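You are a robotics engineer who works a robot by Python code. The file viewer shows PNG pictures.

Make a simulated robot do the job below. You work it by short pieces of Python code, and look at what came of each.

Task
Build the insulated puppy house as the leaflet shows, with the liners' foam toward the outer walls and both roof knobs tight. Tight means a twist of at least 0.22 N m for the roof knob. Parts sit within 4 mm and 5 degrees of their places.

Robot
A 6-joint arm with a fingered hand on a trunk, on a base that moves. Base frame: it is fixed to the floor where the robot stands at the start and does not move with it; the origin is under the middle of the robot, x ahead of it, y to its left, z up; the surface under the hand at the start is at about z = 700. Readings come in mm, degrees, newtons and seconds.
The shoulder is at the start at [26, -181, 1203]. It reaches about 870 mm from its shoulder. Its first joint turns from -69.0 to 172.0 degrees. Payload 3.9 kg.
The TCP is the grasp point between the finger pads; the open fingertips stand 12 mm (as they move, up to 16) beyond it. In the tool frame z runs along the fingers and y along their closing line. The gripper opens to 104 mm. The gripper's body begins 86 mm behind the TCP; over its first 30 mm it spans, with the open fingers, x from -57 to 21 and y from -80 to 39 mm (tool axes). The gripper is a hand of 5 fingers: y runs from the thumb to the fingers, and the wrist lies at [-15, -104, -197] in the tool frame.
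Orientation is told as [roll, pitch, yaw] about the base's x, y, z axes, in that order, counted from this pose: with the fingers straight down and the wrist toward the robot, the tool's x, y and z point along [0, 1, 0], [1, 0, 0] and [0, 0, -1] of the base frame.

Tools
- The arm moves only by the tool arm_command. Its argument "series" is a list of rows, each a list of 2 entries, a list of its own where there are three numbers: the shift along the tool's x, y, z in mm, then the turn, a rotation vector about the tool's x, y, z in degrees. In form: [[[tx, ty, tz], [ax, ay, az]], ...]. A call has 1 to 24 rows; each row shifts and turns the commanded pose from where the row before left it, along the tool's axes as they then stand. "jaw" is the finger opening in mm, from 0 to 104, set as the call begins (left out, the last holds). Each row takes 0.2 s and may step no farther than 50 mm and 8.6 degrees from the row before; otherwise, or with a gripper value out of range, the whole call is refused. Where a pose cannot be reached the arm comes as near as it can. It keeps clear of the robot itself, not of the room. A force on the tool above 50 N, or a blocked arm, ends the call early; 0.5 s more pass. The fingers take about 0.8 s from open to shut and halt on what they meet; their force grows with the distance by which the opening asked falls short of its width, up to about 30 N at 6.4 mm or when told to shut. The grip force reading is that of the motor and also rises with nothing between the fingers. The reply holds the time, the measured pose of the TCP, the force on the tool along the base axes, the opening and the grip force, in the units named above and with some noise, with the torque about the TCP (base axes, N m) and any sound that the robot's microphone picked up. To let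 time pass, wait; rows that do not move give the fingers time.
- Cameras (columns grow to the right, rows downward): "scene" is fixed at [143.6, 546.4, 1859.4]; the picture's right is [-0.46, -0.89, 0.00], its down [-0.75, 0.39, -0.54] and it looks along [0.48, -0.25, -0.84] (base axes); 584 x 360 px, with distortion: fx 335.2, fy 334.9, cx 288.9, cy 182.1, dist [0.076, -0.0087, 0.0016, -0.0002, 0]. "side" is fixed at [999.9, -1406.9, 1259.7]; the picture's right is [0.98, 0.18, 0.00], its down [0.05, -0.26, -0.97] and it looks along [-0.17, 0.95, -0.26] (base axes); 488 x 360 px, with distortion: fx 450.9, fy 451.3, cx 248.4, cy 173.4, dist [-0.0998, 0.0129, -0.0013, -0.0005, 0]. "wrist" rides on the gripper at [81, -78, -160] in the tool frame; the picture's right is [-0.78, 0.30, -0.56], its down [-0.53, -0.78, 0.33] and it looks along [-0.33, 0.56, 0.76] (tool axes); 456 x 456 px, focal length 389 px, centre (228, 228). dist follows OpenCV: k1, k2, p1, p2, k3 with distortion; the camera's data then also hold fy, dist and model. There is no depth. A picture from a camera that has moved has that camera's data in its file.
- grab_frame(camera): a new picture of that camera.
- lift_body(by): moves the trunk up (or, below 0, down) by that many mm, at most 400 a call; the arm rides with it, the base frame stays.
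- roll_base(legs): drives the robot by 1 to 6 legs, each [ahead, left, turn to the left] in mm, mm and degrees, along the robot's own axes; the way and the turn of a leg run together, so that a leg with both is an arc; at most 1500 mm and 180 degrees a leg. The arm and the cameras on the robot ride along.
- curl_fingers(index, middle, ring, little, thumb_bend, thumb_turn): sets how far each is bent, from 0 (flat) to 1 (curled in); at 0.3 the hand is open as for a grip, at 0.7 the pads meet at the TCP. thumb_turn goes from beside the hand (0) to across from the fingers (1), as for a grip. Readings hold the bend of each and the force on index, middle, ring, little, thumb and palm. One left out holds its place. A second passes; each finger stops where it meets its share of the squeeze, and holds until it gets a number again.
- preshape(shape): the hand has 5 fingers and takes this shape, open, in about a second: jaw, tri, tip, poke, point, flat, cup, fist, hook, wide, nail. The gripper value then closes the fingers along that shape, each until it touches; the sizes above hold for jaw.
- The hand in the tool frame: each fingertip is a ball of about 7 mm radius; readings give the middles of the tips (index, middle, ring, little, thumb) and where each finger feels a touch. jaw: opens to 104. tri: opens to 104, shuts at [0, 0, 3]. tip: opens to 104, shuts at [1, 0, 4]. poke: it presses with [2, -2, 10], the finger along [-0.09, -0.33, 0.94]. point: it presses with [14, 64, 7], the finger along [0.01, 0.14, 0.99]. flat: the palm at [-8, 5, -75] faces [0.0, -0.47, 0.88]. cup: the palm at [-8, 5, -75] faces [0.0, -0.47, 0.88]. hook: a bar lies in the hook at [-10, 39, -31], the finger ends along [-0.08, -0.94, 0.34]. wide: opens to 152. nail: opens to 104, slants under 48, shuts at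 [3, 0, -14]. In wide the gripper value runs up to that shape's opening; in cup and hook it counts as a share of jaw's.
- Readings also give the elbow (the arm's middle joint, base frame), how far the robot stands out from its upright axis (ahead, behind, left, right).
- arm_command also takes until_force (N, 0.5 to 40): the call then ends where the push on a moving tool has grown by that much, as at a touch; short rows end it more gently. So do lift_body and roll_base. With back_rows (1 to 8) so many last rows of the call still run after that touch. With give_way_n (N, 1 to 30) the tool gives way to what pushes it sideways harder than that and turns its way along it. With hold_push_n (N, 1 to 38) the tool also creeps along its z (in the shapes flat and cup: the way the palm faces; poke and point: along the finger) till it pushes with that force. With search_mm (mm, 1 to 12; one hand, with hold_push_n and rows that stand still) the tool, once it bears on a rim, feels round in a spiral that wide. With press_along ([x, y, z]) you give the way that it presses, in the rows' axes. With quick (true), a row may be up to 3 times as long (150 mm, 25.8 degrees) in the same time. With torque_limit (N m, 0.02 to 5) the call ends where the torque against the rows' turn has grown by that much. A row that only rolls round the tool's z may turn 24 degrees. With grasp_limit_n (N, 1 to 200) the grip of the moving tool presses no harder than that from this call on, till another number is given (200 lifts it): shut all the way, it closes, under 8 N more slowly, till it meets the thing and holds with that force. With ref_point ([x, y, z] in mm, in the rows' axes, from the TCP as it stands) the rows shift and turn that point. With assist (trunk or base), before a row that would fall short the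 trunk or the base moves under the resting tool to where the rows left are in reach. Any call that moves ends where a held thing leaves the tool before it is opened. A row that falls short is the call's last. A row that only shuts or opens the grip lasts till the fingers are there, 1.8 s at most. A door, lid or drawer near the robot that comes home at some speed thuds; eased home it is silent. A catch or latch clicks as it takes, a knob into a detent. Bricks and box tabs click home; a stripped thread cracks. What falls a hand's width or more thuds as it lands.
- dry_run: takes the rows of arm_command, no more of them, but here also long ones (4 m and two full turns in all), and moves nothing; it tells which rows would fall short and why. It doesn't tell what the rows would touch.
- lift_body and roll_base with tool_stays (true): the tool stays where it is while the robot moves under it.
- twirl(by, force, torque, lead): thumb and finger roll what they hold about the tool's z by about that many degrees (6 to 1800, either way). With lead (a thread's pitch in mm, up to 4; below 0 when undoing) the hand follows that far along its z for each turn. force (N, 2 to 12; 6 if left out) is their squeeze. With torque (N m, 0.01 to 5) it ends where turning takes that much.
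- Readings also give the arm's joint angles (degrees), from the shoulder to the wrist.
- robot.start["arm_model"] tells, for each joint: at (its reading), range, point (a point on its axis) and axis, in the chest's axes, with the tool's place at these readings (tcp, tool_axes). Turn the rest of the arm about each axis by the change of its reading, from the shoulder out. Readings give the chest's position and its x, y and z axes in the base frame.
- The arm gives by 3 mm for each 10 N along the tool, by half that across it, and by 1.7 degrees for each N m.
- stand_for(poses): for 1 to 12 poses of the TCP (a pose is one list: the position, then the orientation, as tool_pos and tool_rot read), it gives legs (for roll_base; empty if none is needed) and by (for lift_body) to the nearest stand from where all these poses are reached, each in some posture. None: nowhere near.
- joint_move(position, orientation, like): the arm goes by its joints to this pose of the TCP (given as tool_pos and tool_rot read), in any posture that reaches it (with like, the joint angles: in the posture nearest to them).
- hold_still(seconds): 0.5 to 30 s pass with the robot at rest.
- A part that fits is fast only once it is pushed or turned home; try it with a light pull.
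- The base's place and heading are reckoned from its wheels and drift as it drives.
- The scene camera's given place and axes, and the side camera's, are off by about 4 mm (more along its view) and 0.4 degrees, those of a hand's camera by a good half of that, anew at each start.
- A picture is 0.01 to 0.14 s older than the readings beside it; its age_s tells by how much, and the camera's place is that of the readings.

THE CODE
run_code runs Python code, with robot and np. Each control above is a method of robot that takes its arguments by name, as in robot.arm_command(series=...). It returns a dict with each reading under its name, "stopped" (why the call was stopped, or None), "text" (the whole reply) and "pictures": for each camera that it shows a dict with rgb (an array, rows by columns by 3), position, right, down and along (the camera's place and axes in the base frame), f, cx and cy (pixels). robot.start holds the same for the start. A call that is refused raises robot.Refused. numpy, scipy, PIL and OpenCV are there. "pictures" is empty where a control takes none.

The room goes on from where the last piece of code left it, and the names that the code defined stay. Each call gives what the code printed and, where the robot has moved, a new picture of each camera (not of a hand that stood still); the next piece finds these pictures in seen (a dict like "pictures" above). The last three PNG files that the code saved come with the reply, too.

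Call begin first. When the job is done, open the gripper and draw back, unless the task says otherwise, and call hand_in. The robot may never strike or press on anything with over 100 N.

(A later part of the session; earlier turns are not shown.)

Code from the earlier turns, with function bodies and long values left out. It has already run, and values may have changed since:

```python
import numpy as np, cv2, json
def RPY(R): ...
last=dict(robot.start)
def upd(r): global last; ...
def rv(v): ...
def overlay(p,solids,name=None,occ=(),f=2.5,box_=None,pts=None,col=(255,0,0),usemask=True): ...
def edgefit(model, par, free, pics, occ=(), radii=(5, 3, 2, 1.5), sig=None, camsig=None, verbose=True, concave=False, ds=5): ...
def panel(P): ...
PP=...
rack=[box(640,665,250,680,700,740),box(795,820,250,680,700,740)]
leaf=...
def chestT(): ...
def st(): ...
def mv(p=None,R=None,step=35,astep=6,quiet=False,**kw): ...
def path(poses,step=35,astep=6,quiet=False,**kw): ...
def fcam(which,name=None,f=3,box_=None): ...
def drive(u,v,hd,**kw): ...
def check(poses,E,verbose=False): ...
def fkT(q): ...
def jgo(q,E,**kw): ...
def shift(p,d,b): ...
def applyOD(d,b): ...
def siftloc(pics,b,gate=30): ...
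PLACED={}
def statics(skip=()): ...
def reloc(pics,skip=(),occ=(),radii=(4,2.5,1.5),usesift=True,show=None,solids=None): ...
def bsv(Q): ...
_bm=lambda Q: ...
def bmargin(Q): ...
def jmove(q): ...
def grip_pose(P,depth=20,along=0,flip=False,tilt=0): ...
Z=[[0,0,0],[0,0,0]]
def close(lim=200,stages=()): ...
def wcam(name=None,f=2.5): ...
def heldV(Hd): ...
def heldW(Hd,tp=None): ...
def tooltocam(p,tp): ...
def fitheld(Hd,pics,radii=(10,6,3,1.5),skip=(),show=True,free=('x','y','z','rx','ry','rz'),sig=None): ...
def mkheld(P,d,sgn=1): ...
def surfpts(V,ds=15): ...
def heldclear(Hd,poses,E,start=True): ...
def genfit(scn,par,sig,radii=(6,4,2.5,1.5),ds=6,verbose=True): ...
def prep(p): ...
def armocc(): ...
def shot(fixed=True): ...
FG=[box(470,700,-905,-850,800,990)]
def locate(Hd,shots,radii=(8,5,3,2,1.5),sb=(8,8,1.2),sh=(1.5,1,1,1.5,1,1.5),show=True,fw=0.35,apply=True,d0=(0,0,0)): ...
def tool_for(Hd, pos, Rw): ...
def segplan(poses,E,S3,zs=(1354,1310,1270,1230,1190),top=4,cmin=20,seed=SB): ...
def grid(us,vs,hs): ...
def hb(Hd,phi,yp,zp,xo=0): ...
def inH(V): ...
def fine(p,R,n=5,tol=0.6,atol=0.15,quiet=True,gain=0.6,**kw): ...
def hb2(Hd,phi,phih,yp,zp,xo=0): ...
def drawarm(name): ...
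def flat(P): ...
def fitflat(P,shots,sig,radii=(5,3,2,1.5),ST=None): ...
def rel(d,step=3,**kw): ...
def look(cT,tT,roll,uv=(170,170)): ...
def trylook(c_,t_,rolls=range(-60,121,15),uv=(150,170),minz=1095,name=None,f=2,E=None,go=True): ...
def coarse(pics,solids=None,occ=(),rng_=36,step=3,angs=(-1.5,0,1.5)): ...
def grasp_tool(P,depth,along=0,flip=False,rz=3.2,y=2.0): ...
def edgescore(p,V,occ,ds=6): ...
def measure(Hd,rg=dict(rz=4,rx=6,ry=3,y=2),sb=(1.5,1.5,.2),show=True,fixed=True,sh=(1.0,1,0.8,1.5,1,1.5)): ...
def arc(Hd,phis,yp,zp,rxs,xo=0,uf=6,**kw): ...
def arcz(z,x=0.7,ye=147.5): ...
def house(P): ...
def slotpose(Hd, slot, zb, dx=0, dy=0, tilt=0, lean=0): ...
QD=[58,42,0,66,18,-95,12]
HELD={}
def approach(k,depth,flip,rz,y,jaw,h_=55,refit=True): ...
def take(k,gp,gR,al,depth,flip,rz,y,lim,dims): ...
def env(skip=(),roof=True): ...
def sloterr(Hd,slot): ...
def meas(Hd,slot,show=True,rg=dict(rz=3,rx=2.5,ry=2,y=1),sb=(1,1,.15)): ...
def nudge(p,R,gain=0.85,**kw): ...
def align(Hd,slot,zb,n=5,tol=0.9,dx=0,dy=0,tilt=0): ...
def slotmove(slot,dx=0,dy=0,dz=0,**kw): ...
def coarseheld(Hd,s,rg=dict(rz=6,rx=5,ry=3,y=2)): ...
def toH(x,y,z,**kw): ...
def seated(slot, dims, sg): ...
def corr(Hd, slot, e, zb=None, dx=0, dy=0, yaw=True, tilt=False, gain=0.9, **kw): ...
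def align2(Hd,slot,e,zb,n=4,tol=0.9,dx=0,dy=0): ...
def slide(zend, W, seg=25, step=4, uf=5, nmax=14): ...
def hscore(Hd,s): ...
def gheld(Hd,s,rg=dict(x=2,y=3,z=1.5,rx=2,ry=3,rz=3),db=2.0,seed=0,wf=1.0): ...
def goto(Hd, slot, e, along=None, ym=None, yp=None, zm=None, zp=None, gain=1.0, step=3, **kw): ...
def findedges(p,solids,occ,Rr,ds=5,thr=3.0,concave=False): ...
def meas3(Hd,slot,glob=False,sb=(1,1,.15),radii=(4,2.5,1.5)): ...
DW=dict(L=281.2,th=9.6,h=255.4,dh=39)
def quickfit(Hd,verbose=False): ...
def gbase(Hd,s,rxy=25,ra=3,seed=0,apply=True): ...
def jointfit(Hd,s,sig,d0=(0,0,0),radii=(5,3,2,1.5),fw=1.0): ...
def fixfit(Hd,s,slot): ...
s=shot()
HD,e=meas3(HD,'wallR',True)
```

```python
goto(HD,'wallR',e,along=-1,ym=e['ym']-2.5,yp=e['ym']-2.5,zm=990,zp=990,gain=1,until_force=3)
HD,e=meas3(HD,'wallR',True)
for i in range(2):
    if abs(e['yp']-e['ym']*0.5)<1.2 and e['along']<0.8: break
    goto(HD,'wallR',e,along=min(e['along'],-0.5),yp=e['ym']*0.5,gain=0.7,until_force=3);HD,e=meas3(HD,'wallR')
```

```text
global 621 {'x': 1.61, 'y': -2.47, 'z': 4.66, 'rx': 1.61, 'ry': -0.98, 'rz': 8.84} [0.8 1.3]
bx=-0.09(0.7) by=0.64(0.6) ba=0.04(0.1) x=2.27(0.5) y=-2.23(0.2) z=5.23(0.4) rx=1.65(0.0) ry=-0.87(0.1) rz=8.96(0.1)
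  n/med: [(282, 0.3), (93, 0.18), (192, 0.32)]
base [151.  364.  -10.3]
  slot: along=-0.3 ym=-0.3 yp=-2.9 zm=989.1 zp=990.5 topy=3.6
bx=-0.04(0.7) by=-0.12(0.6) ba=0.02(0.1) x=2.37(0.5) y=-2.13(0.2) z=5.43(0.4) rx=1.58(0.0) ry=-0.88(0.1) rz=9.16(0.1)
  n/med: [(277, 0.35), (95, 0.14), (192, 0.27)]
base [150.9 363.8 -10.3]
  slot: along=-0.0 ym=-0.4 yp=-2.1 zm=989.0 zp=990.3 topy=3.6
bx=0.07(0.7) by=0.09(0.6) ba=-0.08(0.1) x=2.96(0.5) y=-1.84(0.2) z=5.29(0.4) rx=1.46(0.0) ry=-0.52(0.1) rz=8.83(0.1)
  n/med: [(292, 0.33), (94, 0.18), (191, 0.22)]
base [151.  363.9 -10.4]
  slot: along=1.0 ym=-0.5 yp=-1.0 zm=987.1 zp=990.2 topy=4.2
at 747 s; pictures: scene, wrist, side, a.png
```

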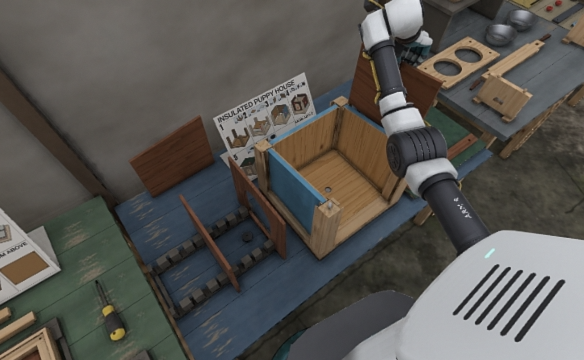

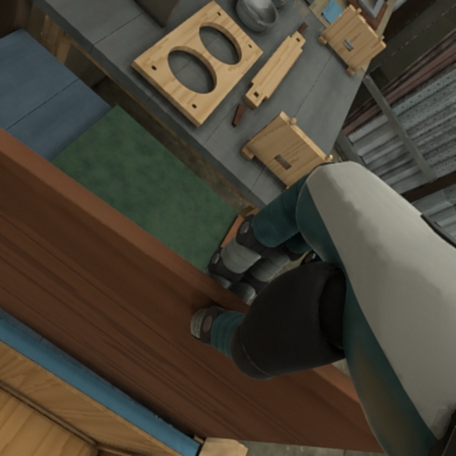

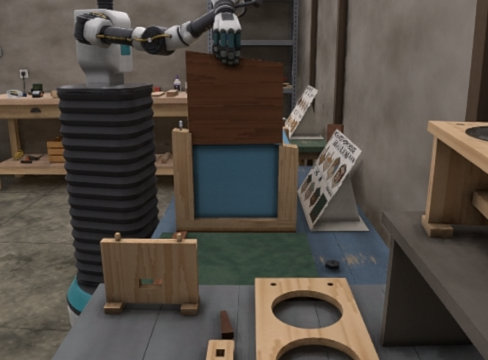

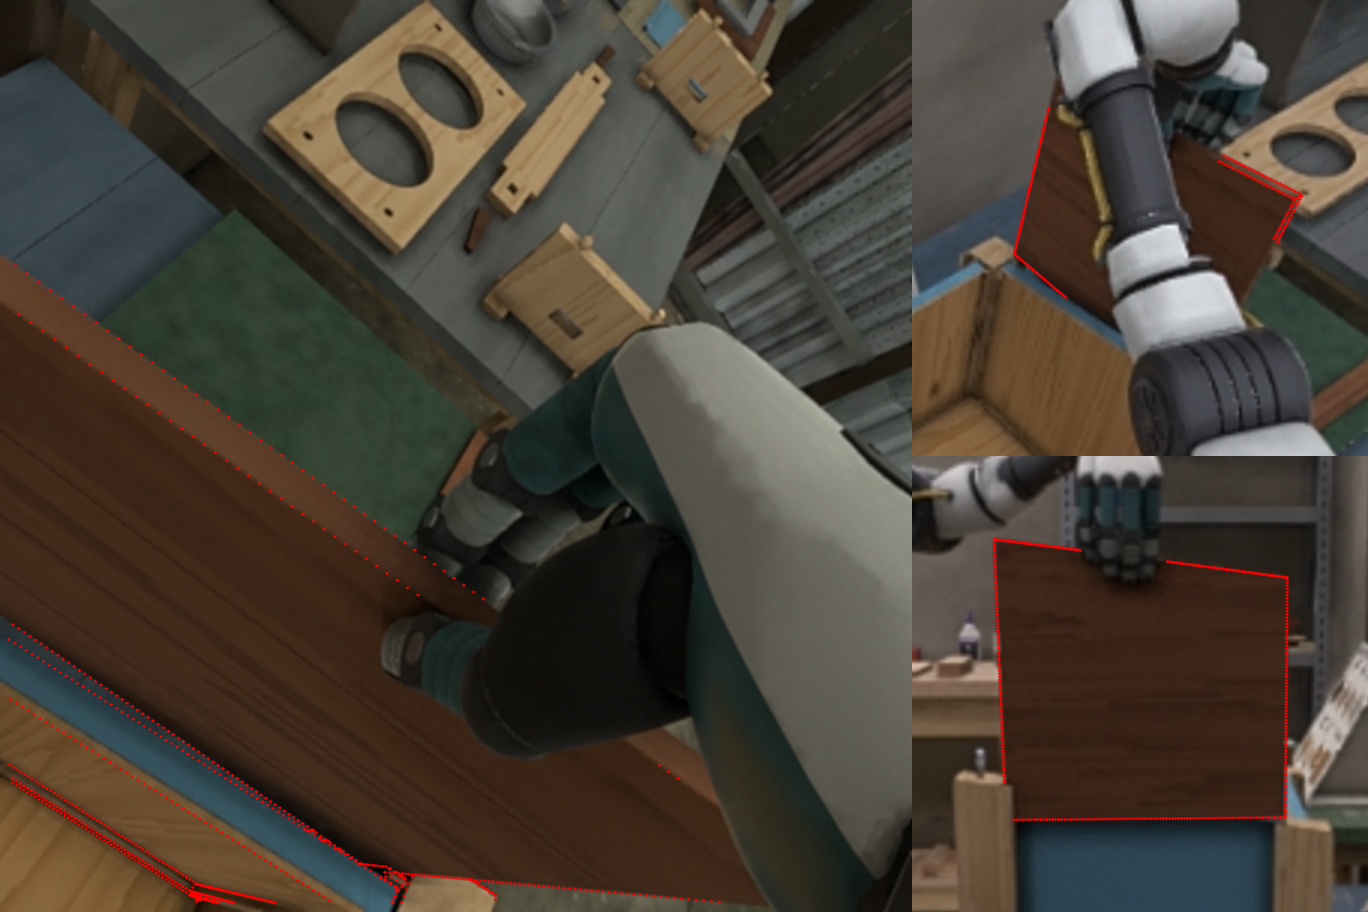

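```python
goto(HD,'wallR',e,along=-0.5,ym=-0.5,yp=-0.2,zm=977,zp=976,gain=1,step=1.5,until_force=3)
HD,e=meas3(HD,'wallR',True);st()
```

```text
global 663 {'x': 1.94, 'y': -3.33, 'z': 4.67, 'rx': 1.82, 'ry': -0.46, 'rz': 8.69} [0.7 0.6]
bx=0.37(0.7) by=0.48(0.6) ba=0.04(0.1) x=2.12(0.6) y=-3.06(0.2) z=5.21(0.4) rx=1.89(0.0) ry=-0.52(0.1) rz=8.84(0.1)
  n/med: [(261, 0.31), (78, 0.22), (185, 0.35)]
base [151.4 364.4 -10.3]
  slot: along=0.4 ym=-0.8 yp=-0.9 zm=978.4 zp=978.1 topy=5.0
T pos [ 697.2 -221.3 1224.3] rot [  0.5  -0.6 -80.9] F [ 0.2  0.9 -3.4] M [0.03, -0.02, 0.02] open 0.0 grip 29.9 ff [19.6, 3.3, 3.4, 1.3, 27.8, 0.0] q [ 75  15   0  38 -27 -91  51] stop None
   | mean force: [-0.11, 0.19, -3.77]
   | touch: [[5.9, 2.3, 3.6], [-9.6, -0.5, 4.9], [-26.8, -2.1, 0.8], [-42.2, -4.2, -13.4], [-0.6, -7.8, 3.4]]
at 749 s; pictures: scene, wrist, side, a.png
```

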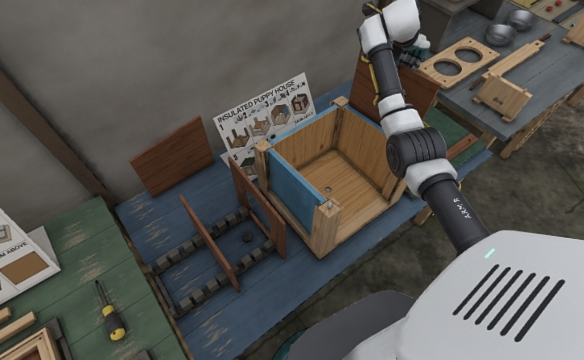

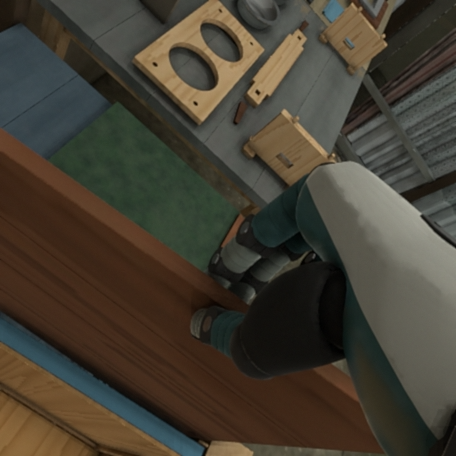

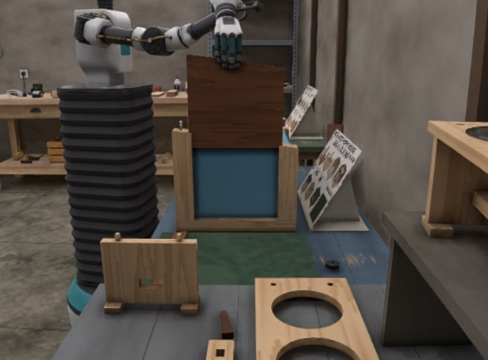

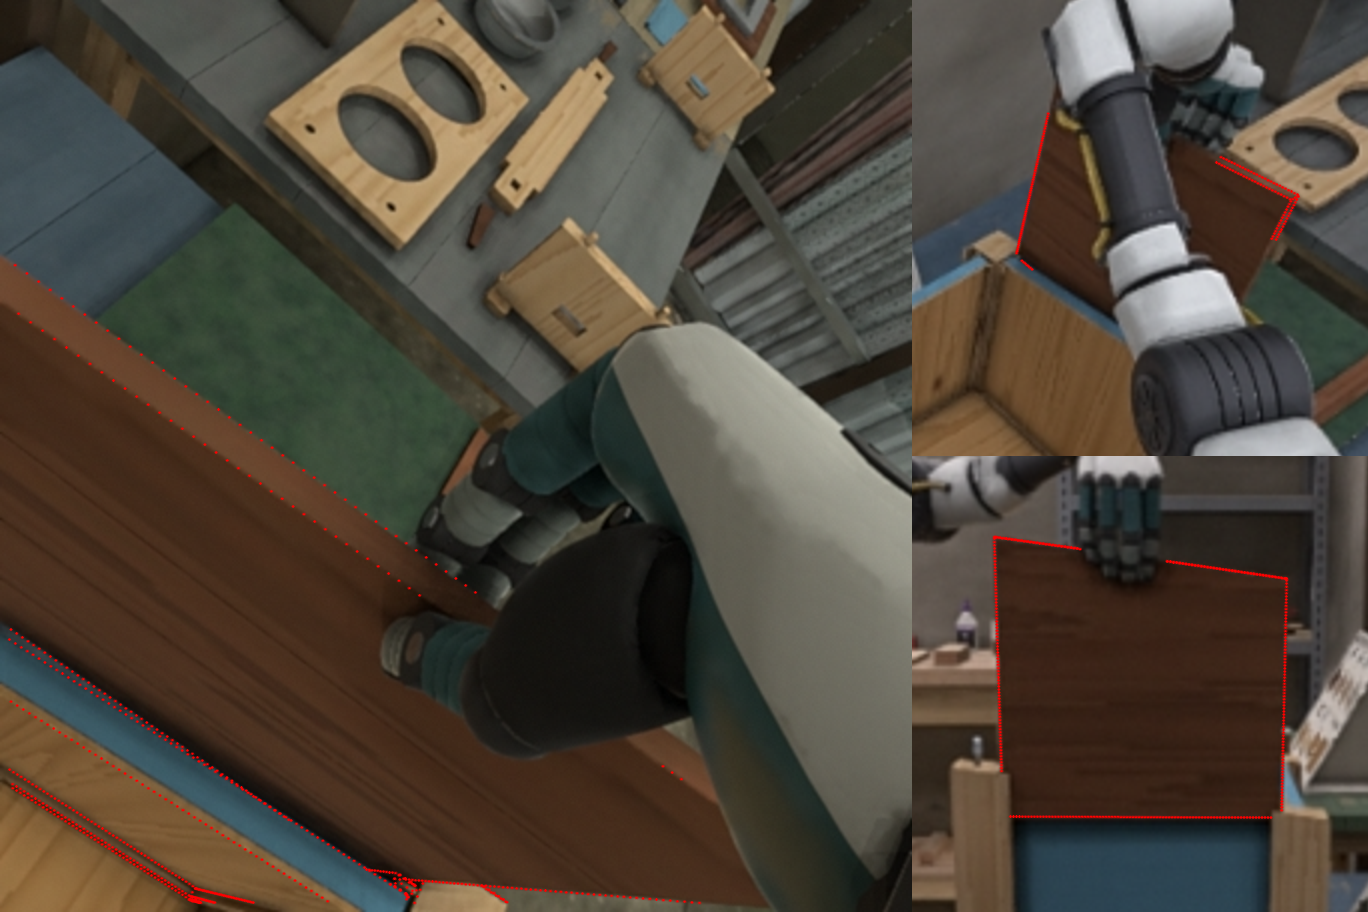

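```python
slotmove('wallR',dy=-4,dz=-20,step=3,until_force=4)
slide(1014,3.6,seg=32)
print(heldW(HD)[:4,2])
```

```text
H [  -1.8 -192.6 1202.9] rot [  0.6  -0.6 -80.8] F [-0.5  0.2 -3.7] M [-0.01, 0.0, 0.01] op 0.0 ff [19.5, 3.5, 3.6, 1.2, 27.6, 0.0] 
H [  -0.4 -192.4 1172.3] rot [  0.6  -0.6 -80.8] F [-0.3  0.2 -3.6] M [0.03, -0.04, 0.02] op 0.0 ff [19.2, 3.4, 3.6, 1.1, 27.3, 0.0] 
H [   1.4 -192.3 1139.5] rot [  0.6  -0.6 -80.8] F [-0.1  0.3 -3.5] M [-0.02, 0.0, 0.0] op 0.0 ff [19.2, 3.5, 3.8, 0.9, 27.4, 0.0] 
H [   0.2 -192.7 1115.9] rot [  0.4  -0.5 -80.9] F [-0.4  3.  -5.8] M [-0.01, -0.01, -0.01] op 0.0 ff [18.8, 3.0, 3.2, 0.6, 28.4, 0.0] stopped in row 8: the force on the tool 
H [  -0.3 -192.1 1087.3] rot [  0.6  -0.7 -80.8] F [-1.4  0.5 -3.6] M [-0.0, -0.03, 0.02] op 0.0 ff [19.8, 3.4, 3.6, 1.2, 28.0, 0.0] 
H [  -0.7 -189.6 1053.4] rot [  0.6  -0.6 -80.9] F [-1.7  0.3 -2.8] M [-0.01, 0.02, -0.02] op 0.0 ff [20.0, 3.6, 3.6, 1.0, 28.2, 0.0] 
H [  -0.9 -189.5 1021.2] rot [  0.6  -0.5 -80.9] F [-0.3 -0.4 -3.1] M [-0.0, -0.04, 0.0] op 0.0 ff [19.9, 3.7, 3.7, 1.0, 28.0, 0.0] 
H [  -1.3 -190.  1016.4] rot [  0.6  -0.5 -81. ] F [-1.2 -0.3 -0.9] M [0.01, 0.05, -0.04] op 0.0 ff [21.5, 3.5, 3.7, 1.0, 32.2, 0.0] 
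bearing
[770.5 770.5 770.3 770.2]
at 768 s; pictures: scene, wrist, side
```

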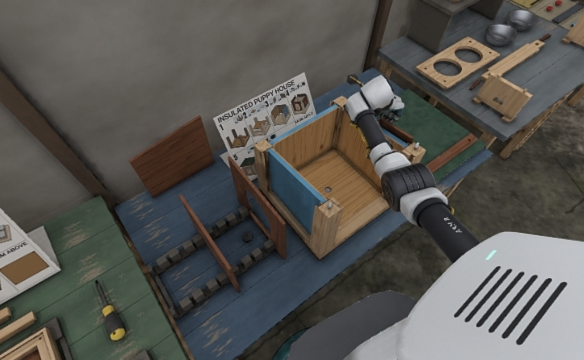

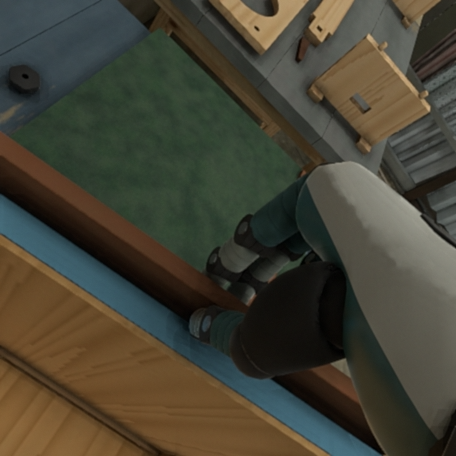

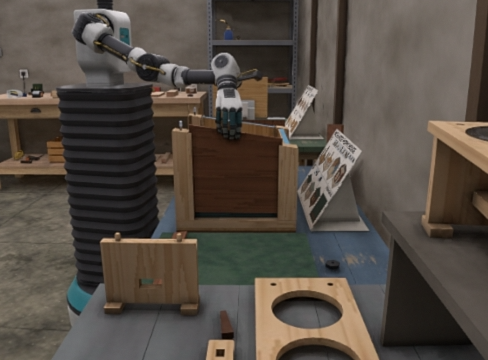

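```python
def letslide():
    rel([0,0,1.0],step=1)
    for lim in (8,4,2.5,1.5,1):
        r=upd(robot.arm_command(series=[Z]*4,jaw=0,grasp_limit_n=lim));mf=[l for l in r['text'].split('\n') if l.startswith('mean force') or 'sound' in l.lower() or 'hear' in l.lower()]
        print(lim,r['opening'],r['finger forces'],mf,r['stopped'])
        if sum(r['finger forces'])<0.8: break
    r=upd(robot.arm_command(series=[Z]*3,jaw=22,grasp_limit_n=20));print(r['text'][-300:])
letslide()
rel([0,0,50],step=10,until_force=4)
upd(robot.arm_command(series=[Z]*2,jaw=46))
PLACED['wall1']=seated('wallR',DW,1);HD=None
rel([0,0,120],step=25);w=wcam();reloc([w],show='b.png',usesift=False)
sd=fcam('side');overlay(sd,statics(),'c.png',f=6,box_=(165,100,310,240));
```

```text
H [  -1.3 -189.9 1016.4] rot [  0.5  -0.5 -81. ] F [-1.9 -1.6 -1.3] M [0.01, -0.01, -0.06] op 0.0 ff [21.7, 3.5, 3.7, 1.1, 30.7, 0.0] 
8 0.0 [7.5, 1.1, 2.5, 0.1, 11.5, 0.0] ['mean force: [-1.22, -2.09, -1.18]'] None
4 0.8 [4.6, 0.6, 2.2, 0.1, 7.6, 0.1] ['mean force: [-0.42, -1.96, -0.47]'] None
2.5 0.2 [3.8, 0.6, 2.1, 0.1, 6.8, 0.0] ['mean force: [-0.18, -2.17, -0.39]'] None
1.5 0.2 [3.1, 0.6, 2.1, 0.0, 5.8, 0.0] ['mean force: [-0.14, -2.19, -0.61]'] None
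1 0.3 [2.6, 0.7, 2.2, 0.1, 7.0, 0.0] ['mean force: [0.01, -2.02, 0.05]'] None
w a turn about the tool's z of: [10.0, -90.0]
trunk travel left (down, up): [-454.0, 3.0]
robot x, y, heading: [89.4, 379.5, -4.6]
stands out: [673.0, 309.0, 296.0, 534.0]
chest position: [63.3, 378.6, 1350.9]
chest axes: [[0.9969, -0.0789, -0.0021], [0.0789, 0.9969, 0.0029], [0.0018, -0.0031, 1.0]]
H [   0.1 -190.7 1064.3] rot [  0.6  -0.5 -80.9] F [ 0.3  0.2 -0.7] M [-0.0, -0.01, 0.01] op 22.0 ff [0.1, 0.0, 0.0, 0.0, 0.0, 0.0] 
H [  -0.5 -192.3 1187.5] rot [  0.6  -0.5 -80.9] F [-0.1  0.1 -0.2] M [0.02, -0.01, -0.03] op 44.8 ff [0.0, 0.0, 0.0, 0.0, 0.1, 0.0] 
x=-0.42(1.2) y=-2.78(1.1) a=0.05(0.1)
  n/med: [(161, 0.48)]
base [150.9 361.6 -10.3]
at 783 s; pictures: scene, wrist, side, b.png, c.png
```

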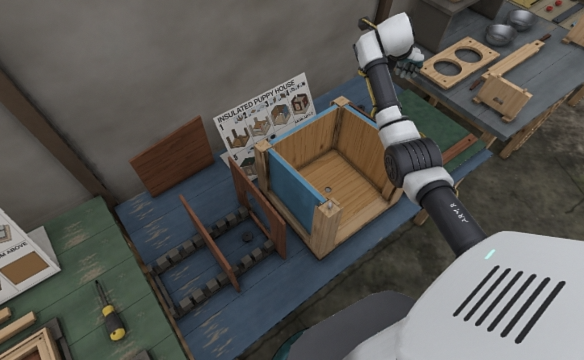

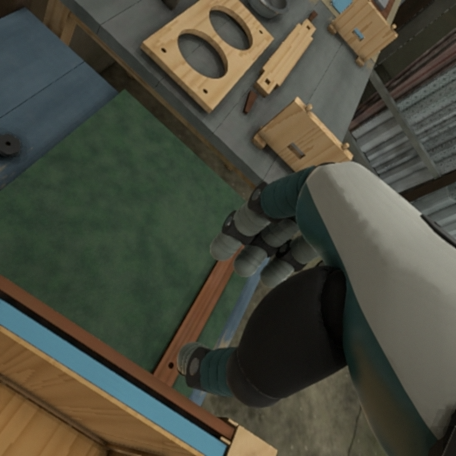

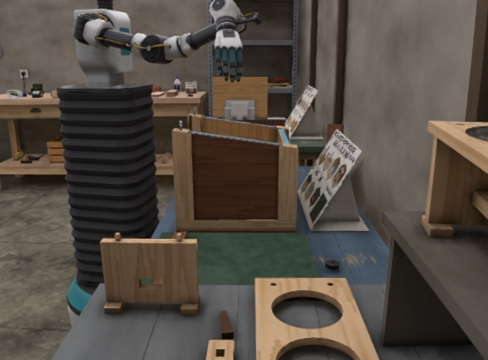

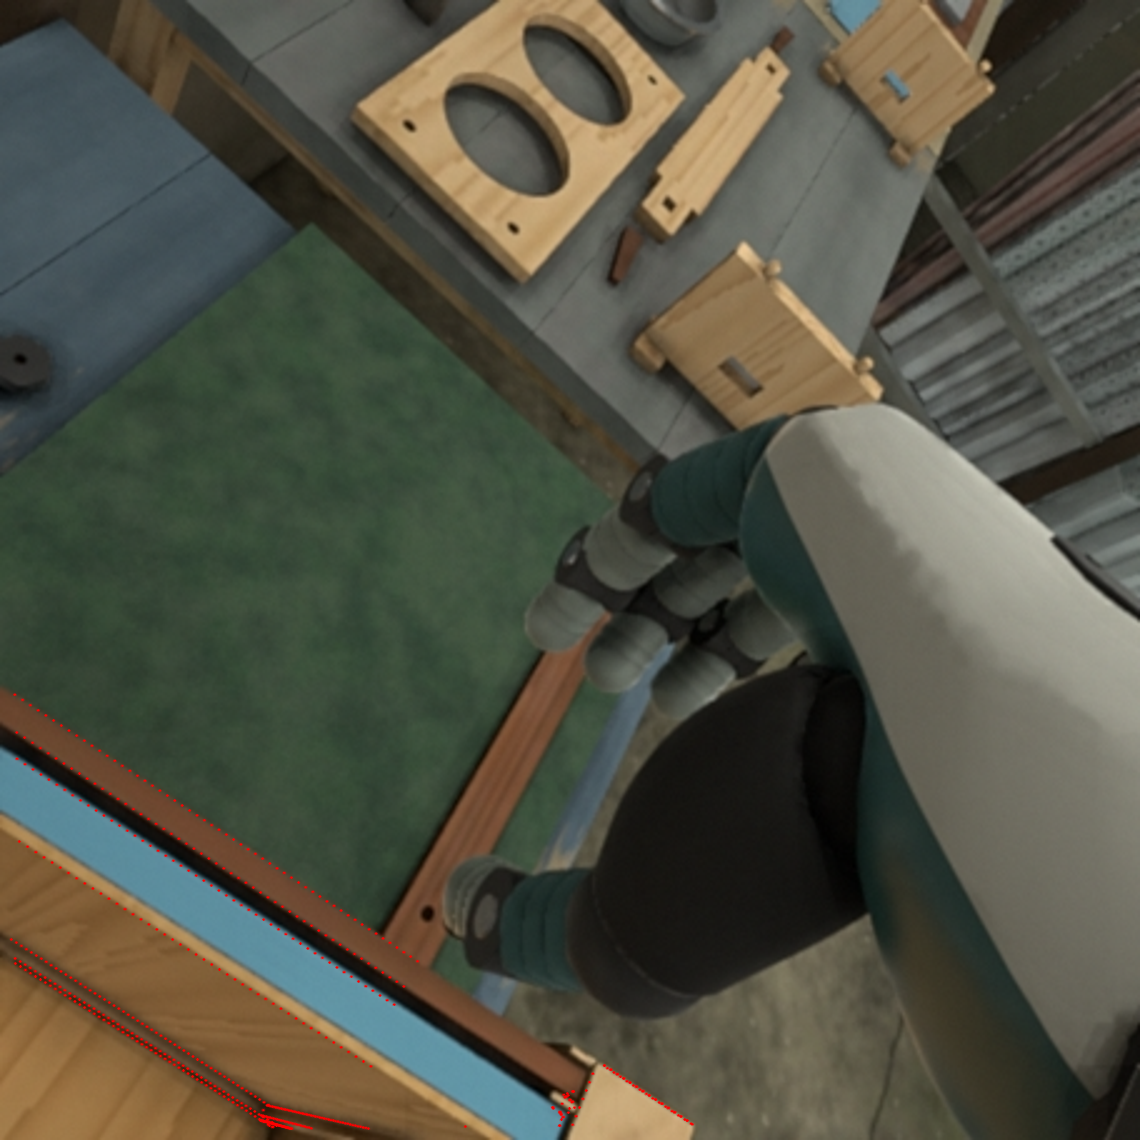

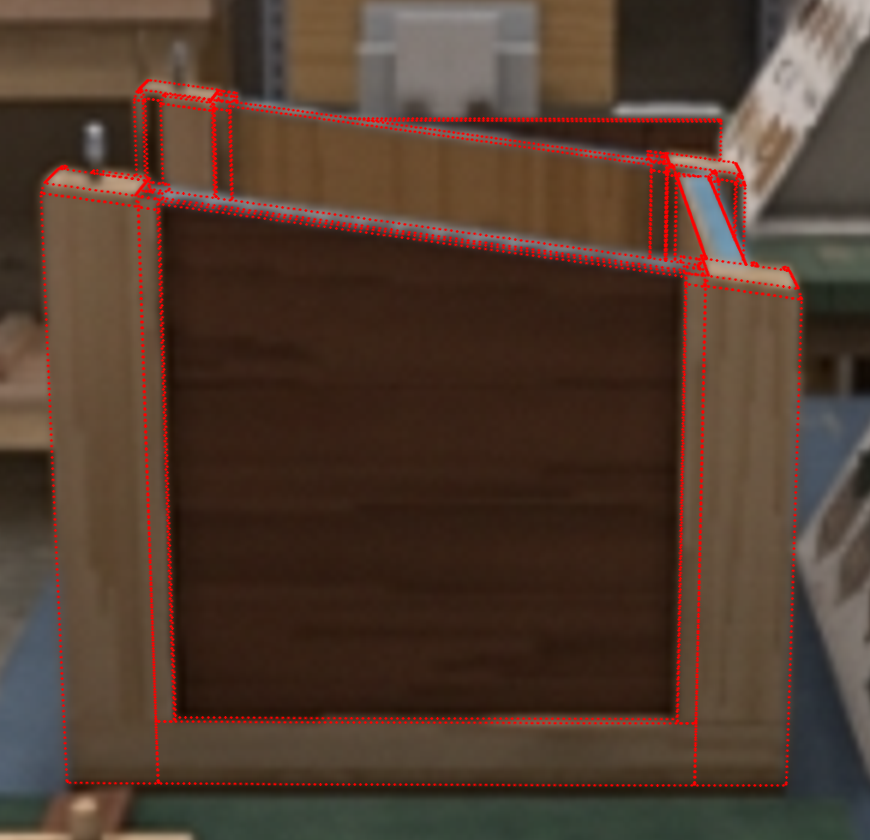

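```python
P=PP['wall2'];al=-P['L']*P['dh']/(12*P['h']);gp,gR=grasp_tool(P,20,al,False,9,0);print(gp,RPY(gR))
E=env(['wall2'])
poses=[(gp,gR),(gp+[0,0,120],gR),(np.r_[gp[:2]-[100,0],1330],gR)]
print('pick');S1=segplan(poses,E,grid((130,160,175),range(-100,901,50),range(10,101,10)),zs=(1354,1290,1230),top=5)
```

```text
[1108.8  390.2  935.8] [ 0.   0.  11.3]
pick
[ 130. -100.   10.] score -104
    z 1354  -99/132   -99/184 
    z 1290  -99/95    -99/141 
    z 1230  -99/62    -99/102 
[ 130. -100.   20.] score -104
    z 1354  -99/66    -99/123 
    z 1290  -99/42    -99/97  
    z 1230  -99/26    -99/74  
[ 130. -100.   30.] score -104
    z 1354  -99/55    -99/121 
    z 1290  -99/30    -99/94  
    z 1230  -99/16    -99/71  
[ 130. -100.   40.] score -104
    z 1354  -99/65    -99/133 
    z 1290  -99/45    -99/109 
    z 1230  -99/33    -99/88  
[ 130. -100.   50.] score -104
    z 1354  -99/91    -99/155 
    z 1290  -99/60    -99/134 
    z 1230  -99/34    -99/110
at 783 s; pictures: none, as the robot has not moved
```

```python
def gtilt(P,depth,al,rz,tilt):
    p,R=grip_pose(P,depth,al,False);return p,R@rv([-tilt,0,0])@rv([0,0,-rz])
for tilt in (10,15,20,25):
    gp,gR=gtilt(P,20,al,9,tilt);print('tilt',tilt,RPY(gR))
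    S1=segplan([(gp-[0,0,2],gR),(gp+[0,0,70],gR)],E,grid((160,185),range(0,601,50),range(30,91,10)),zs=(1310,1270,1230,1190,1150),top=1)
```

```text
tilt 10 [-1.6 -9.9 11.5]
[185. 400.  60.] score 21
    z 1310  -99/84  
    z 1270    5/69  
    z 1230   20/57  
    z 1190   25/22  
    z 1150   24/-1  
tilt 15 [ -2.4 -14.8  11.7]
[185. 550.  50.] score 23
    z 1310  -99/98  
    z 1270  -99/87  
    z 1230   13/75  
    z 1190   22/74  
    z 1150   22/47  
tilt 20 [ -3.3 -19.7  11.9]
[185. 500.  50.] score 26
    z 1310  -99/90  
    z 1270   14/81  
    z 1230   26/54  
    z 1190   33/24  
    z 1150   34/-3  
tilt 25 [ -4.2 -24.7  12.3]
[185. 550.  40.] score 23
    z 1310  -99/86  
    z 1270  -99/80  
    z 1230   15/79  
    z 1190   25/47  
    z 1150   31/22
at 783 s; pictures: none, as the robot has not moved
```

```python
gp,gR=gtilt(P,20,al,9,15);gp0,gR0=gtilt(P,20,al,9,0)
poses=[(gp,gR),(gp+[0,0,70],gR),(gp+[-70,0,110],gR0),(gp+[-120,0,250],gR0),(gp+[-130,0,395],gR0)]
S1=segplan(poses,E,grid((165,),range(200,601,25),range(45,76,5)),zs=(1354,1310,1270,1230,1190),top=3)
```

```text
[165. 425.  55.] score 14
    z 1354  -99/109   -99/103    23/127    13/162 
    z 1310  -99/108   -99/82     25/127    11/155 
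    z 1270  -99/93      2/75     19/106    11/136 
    z 1230   -6/75     14/75     14/87     10/134 
    z 1190   14/60     19/74     12/78    -99/135 
[165. 450.  55.] score 14
    z 1354  -99/107   -99/101    16/127    13/171 
    z 1310  -99/107   -99/79     17/127    11/157 
    z 1270  -99/90      5/75     21/108    11/139 
    z 1230   -6/75     15/75     15/89     10/134 
    z 1190   15/65     20/75     12/80    -99/138 
[165. 350.  60.] score 13
    z 1354  -99/104   -99/102    23/127    12/154 
    z 1310  -99/106   -99/89     23/123    12/150 
    z 1270  -99/89      5/75     18/96     11/130 
    z 1230   -0/75     15/72     14/74     11/125 
    z 1190   15/41     19/55     12/61    -99/128
at 783 s; pictures: none, as the robot has not moved
```

```python
jgo(QD,env());drive(140,440,55)
upd(robot.hold_still(seconds=0.5))
ps_=[(np.array([880,400,1180.]),gR0)]
if check(ps_,E): path(ps_)
upd(robot.hold_still(seconds=0.6));w=wcam();o=coarse([w],rng_=30,step=3,angs=(-2,-1,0,1,2));reloc(o,show='c.png',usesift=False)
```

```text
check: margin 20 err 0.0 clear 186 ('stud1', 3) qend [ 58.  42.   0.  66.  18. -95.  12.]
T pos [ 567.6 -325.5 1212.1] rot [  0.    2.9 -46. ] F [0.2 0.3 1.8] M [0.01, -0.02, 0.04] open 44.8 grip 0.0 ff [0.1, 0.0, 0.0, 0.1, 0.1, 0.0] q [ 57  42   0  67  18 -95  13] stop None
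T pos [ 942.1  484.  1212.2] rot [ 0.   3.1 15.9] F [-0.7 -0.2  0.8] M [-0.04, 0.02, -0.03] open 44.8 grip 0.0 ff [0.0, 0.0, 0.1, 0.0, 0.1, 0.1] q [ 57  42   0  67  18 -95  13] stop None
base [140.7 445.1  51.8]
check: margin -44 err 59.0 clear 125 ('stud1', 3) qend [-13. 106.   0. 103.  72. -55.  65.]
coarse [(145, [-1.1, 8.6, 1.0]), (124, [0.9, -6.8, 2.0])] median 37
x=0.50(0.7) y=-6.43(1.5) a=0.42(0.1)
  n/med: [(144, 0.21)]
base [140.  447.2  53.2]
at 790 s; pictures: scene, wrist, side, c.png
```

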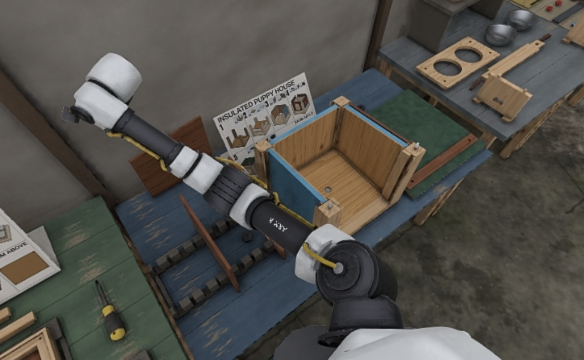

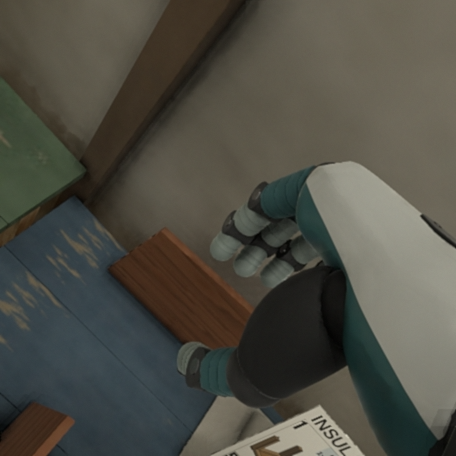

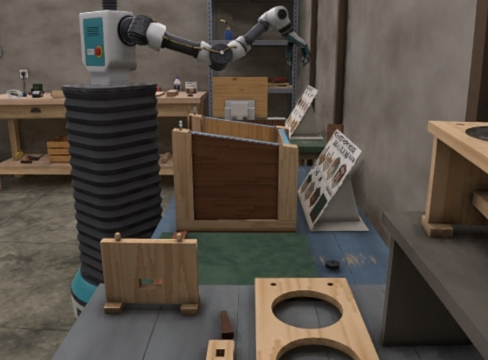

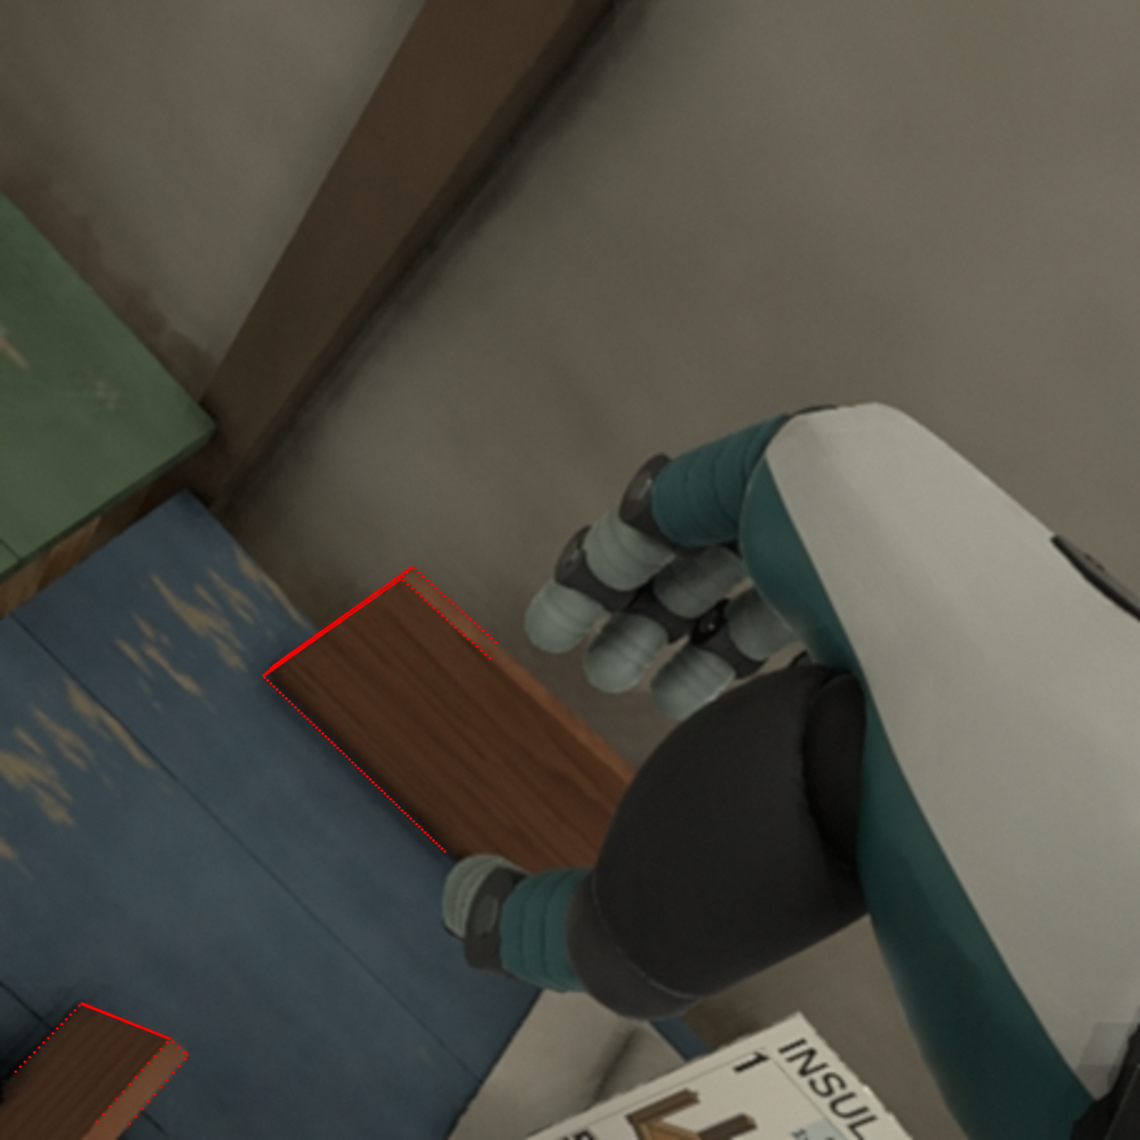

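```python
drive(166,440,55.5)
ps_=[(np.array([1020,410,1215.]),gR0)]
if check(ps_,E): path(ps_)
upd(robot.lift_body(by=-(chestT()[0][2]-1200)));print(chestT()[0]);st()
ps_=[(gp+[-10,0,75],gR)]
if check(ps_+[(gp,gR)],E,verbose=True): path(ps_,step=20,astep=3)
upd(robot.hold_still(seconds=0.6));w=wcam();overlay(w,statics(),'b.png',occ=rack+leaf,f=2);
```

```text
T pos [ 964.5  531.5 1210.3] rot [ 0.   3.  19.6] F [ 0.6 -0.8 -0.3] M [-0.02, 0.01, -0.02] open 44.8 grip 0.1 ff [0.0, 0.0, 0.0, 0.0, 0.0, 0.0] q [ 57  42   0  67  18 -95  13] stop None
base [166.9 436.   55.2]
check: margin 20 err 0.0 clear 146 ('wall', 14) qend [ 56.  54.   0.  58.  24. -86.  12.]
T pos [1018.   410.4 1216.4] rot [ 0.1 -0.1 11.5] F [-0.1 -0.1 -1. ] M [-0.04, 0.01, 0.0] open 44.8 grip 0.0 ff [0.0, 0.0, 0.0, 0.0, 0.1, 0.0] q [ 55  55   0  60  25 -87  12] stop None
[ 168.8  426.1 1198.8]
T pos [1018.7  409.5 1070.7] rot [ 0.1 -0.2 11.5] F [-0.1 -0.6  0.2] M [0.04, 0.01, 0.0] open 44.8 grip 0.1 ff [0.1, 0.0, 0.0, 0.1, 0.0, 0.0] q [ 53  59   0  65  30 -87  15] stop None
[1018.7  409.5 1070.7] [ 0.1 -0.2 11.5] [ 55.  58.   0.  63.  29. -88.  14.] 0 70 ('door', 3)
[1045.4  403.1 1050.7] [-0.7 -5.1 11.5] [ 52.  58.   0.  60.  29. -78.  13.] 0 61 ('door', 3)
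[1072.1  396.6 1030.8] [-1.6 -9.9 11.5] [ 51.  57.   0.  55.  27. -68.  11.] 0 58 ('door', 3)
[1098.8  390.2 1010.8] [ -2.4 -14.8  11.7] [ 53.  55.   0.  47.  25. -57.   8.] 0 64 ('door', 3)
[1103.8  390.2  973.3] [ -2.4 -14.8  11.7] [ 52.  54.   0.  41.  24. -51.   7.] 0 64 ('door', 3)
[1108.8  390.2  935.8] [ -2.4 -14.8  11.7] [ 55.  51.   0.  32.  23. -44.   3.] 0 73 ('door', 2)
check: margin 17 err 0.0 clear 58 ('door', 3) qend [ 55.  51.   0.  32.  23. -44.   3.]
T pos [1098.8  390.  1007.5] rot [ -2.5 -14.6  11.6] F [-0.7 -0.2  1.1] M [-0.02, 0.03, -0.01] open 44.8 grip 0.1 ff [0.0, 0.0, 0.0, 0.1, 0.0, 0.1] q [ 51  56   0  48  25 -57   9] stop None
at 798 s; pictures: scene, wrist, side, b.png
```

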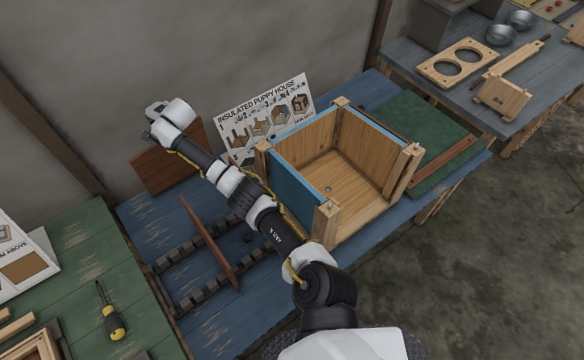

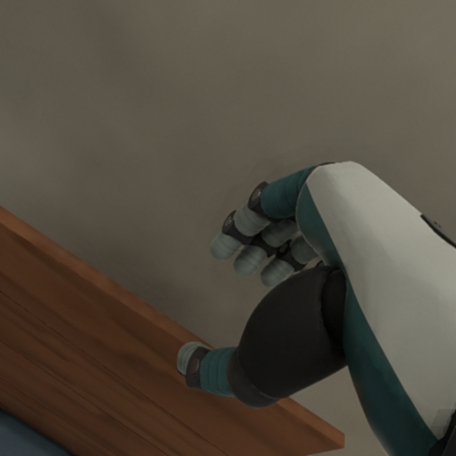

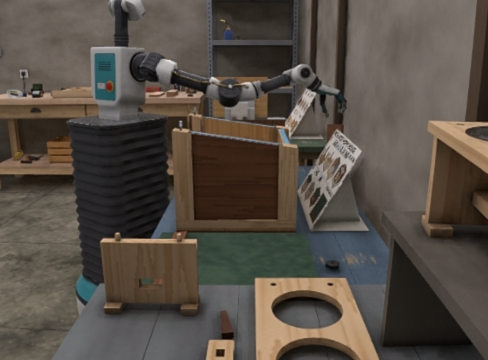

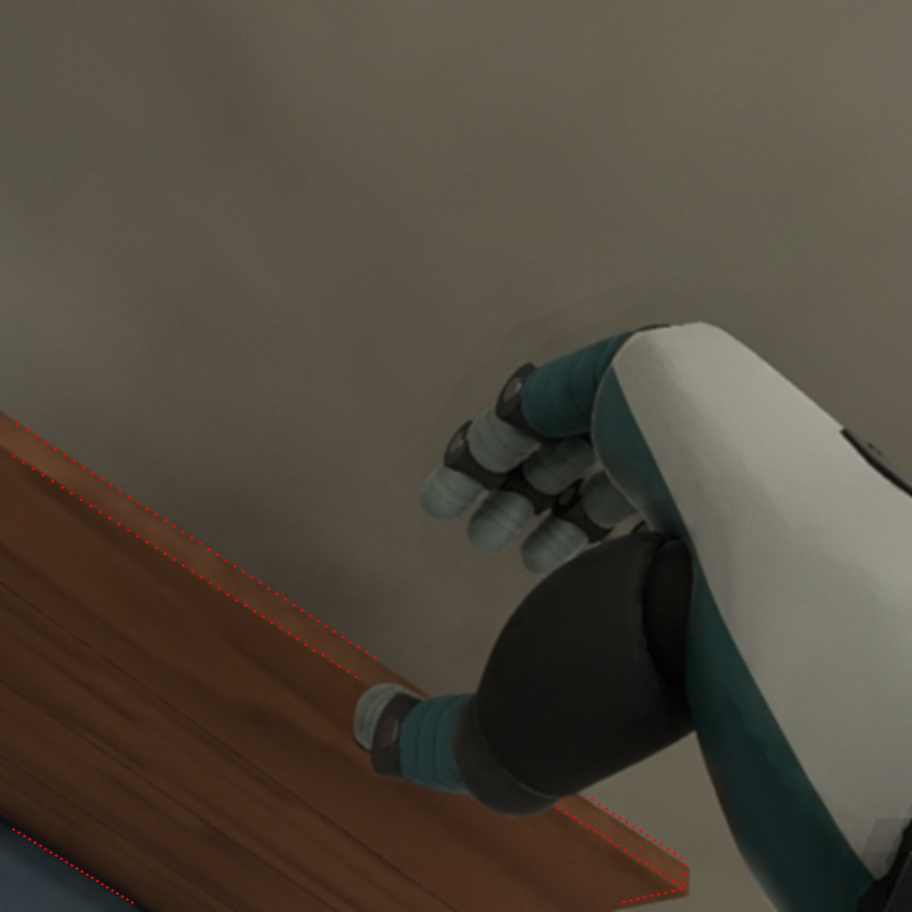

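```python
P=dict(PP['wall2'],dh=39,L=281.2)
P,_=edgefit(panel,P,['cx','cy','yaw','lean','z0'],[w],occ=statics(['wall2'])+rack+leaf,radii=(6,3,1.5),sig=dict(cx=2,cy=3,yaw=.5,lean=.3,z0=1));PP['wall2']=P
gp,gR=gtilt(P,20,al,9,15);print(gp)
mv(gp+[0,0,45],gR,step=10,quiet=True);fine(gp+[0,0,45],gR,n=2,tol=1,atol=.4)
ok=mv(gp,gR,step=6,until_force=2.5);fine(gp,gR,n=3,tol=1,atol=.4);st()
```

```text
cx=1106.23(0.4) cy=392.06(1.1) yaw=91.74(0.0) lean=0.55(0.1) z0=700.11(0.8)
  n/med: [(87, 0.17)]
[1108.6  388.7  936. ]
T pos [1107.9  389.5  938.3] rot [ -2.6 -15.   11.2] F [ 0.9 -0.6 -0.2] M [0.01, -0.0, -0.02] open 44.8 grip 0.0 ff [0.1, 0.0, 0.1, 0.0, 0.0, 0.0] q [ 52  52   0  36  24 -45   6] stop None
T pos [1108.8  388.2  935.3] rot [ -2.5 -14.8  11.1] F [-0.1 -0.8  0.2] M [-0.01, 0.0, 0.06] open 44.8 grip 0.0 ff [0.0, 0.1, 0.1, 0.0, 0.0, 0.1] q [ 54  52   0  34  24 -44   5] stop None
   | mean force: [0.12, -0.62, 0.02]
at 805 s; pictures: scene, wrist, side
```

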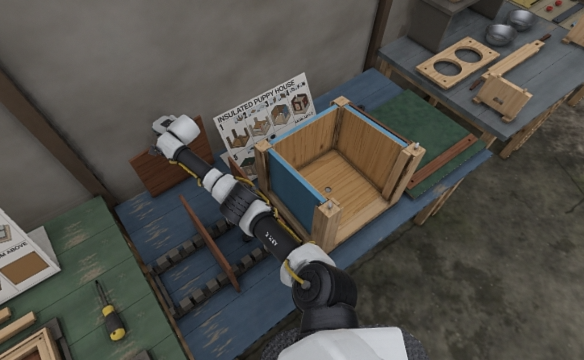

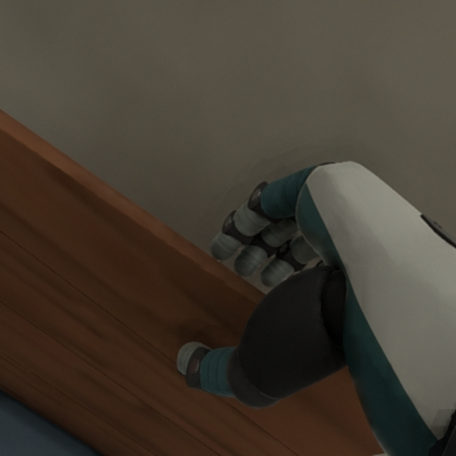

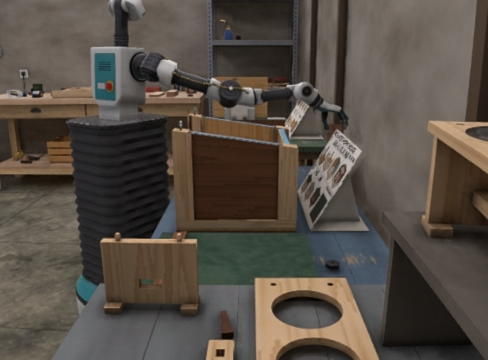

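```python
close(20,(26,18))
HD=mkheld(DW,20+39*al/281.2,1);HD.update(rz=9,x=-al,rx=7)
HELD['wall2']=PP.pop('wall2');E=env()
F=rel([0,0,15],step=3,until_force=12)
if F[2]<-2.5:
    gp0,gR0=gtilt(P,20,al,9,0)
    path([(gp+[-25,0,45],gR@rv([6,0,0])),(gp+[-75,0,100],gR0)],step=8,astep=1.5,until_force=8)
    upd(robot.hold_still(seconds=1.5))
    HD['rx']=0;s=shot();HD=gheld(HD,s,db=3,rg=dict(x=3,y=3,z=3,rx=5,ry=3,rz=9))
    HD,_=meas3(HD,None,sb=(1.5,1.5,.2));print(heldW(HD)[:4])
```

```text
T pos [1109.1  388.9  934.2] rot [ -2.4 -14.4  11.2] F [ 0.2  0.1 -0.1] M [0.01, 0.05, 0.05] open 10.1 grip 19.7 ff [9.0, 4.1, 2.4, 0.5, 16.4, 0.0] q [ 53  52   0  34  24 -44   5] stop None
   | mean force: [-0.38, -0.43, 0.23]
   | touch: [[7.1, 8.9, 2.2], [-9.2, 5.8, 2.7], [-26.6, 3.8, -1.0], [-41.4, 4.4, -12.9], [0.6, -4.5, 3.1]]
[[6.2, 12.0, 4.2], [-11.1, 10.1, 3.2], [-27.9, 7.6, -0.2], [-42.8, 9.9, -12.1], [1.0, -7.7, 0.4]]
H [411.7 409.7 950.4] rot [ -2.4 -14.4  11.1] F [-0.  -0.  -3.5] M [0.01, 0.02, -0.04] op 8.6 ff [9.9, 3.6, 0.9, 0.3, 14.6, 0.0] 
T pos [1034.8  389.1 1036.9] rot [-0.3  0.1 10.7] F [ 0.9  0.  -3.7] M [0.03, -0.02, 0.02] open 8.1 grip 19.7 ff [11.7, 3.3, 1.5, 0.4, 16.2, 0.0] q [ 50  60   0  60  32 -81  14] stop None
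   | touch: [[7.5, 6.3, 2.7], [-9.4, 5.6, 2.5], [-26.7, 3.3, -0.1], [-42.5, 2.7, -13.1], [-0.2, -2.5, 1.7]]
global 532 {'x': 4.06, 'y': 1.04, 'z': -2.52, 'rx': 5.0, 'ry': 1.73, 'rz': 7.18} [ 1.5 -0.2]
bx=1.00(0.8) by=-0.28(1.3) ba=0.01(0.1) x=5.21(0.7) y=2.04(0.2) z=-0.80(0.5) rx=5.30(0.1) ry=1.34(0.1) rz=7.44(0.1)
  n/med: [(107, 0.32), (160, 0.12), (176, 0.4)]
base [167.9 435.7  55.2]
[[1017.4  255.7  801.4]
 [1001.6  536.5  805.3]
 [1011.1  537.   804.3]
 [1027.   256.3  800.5]]
at 818 s; pictures: scene, wrist, side, a.png
```

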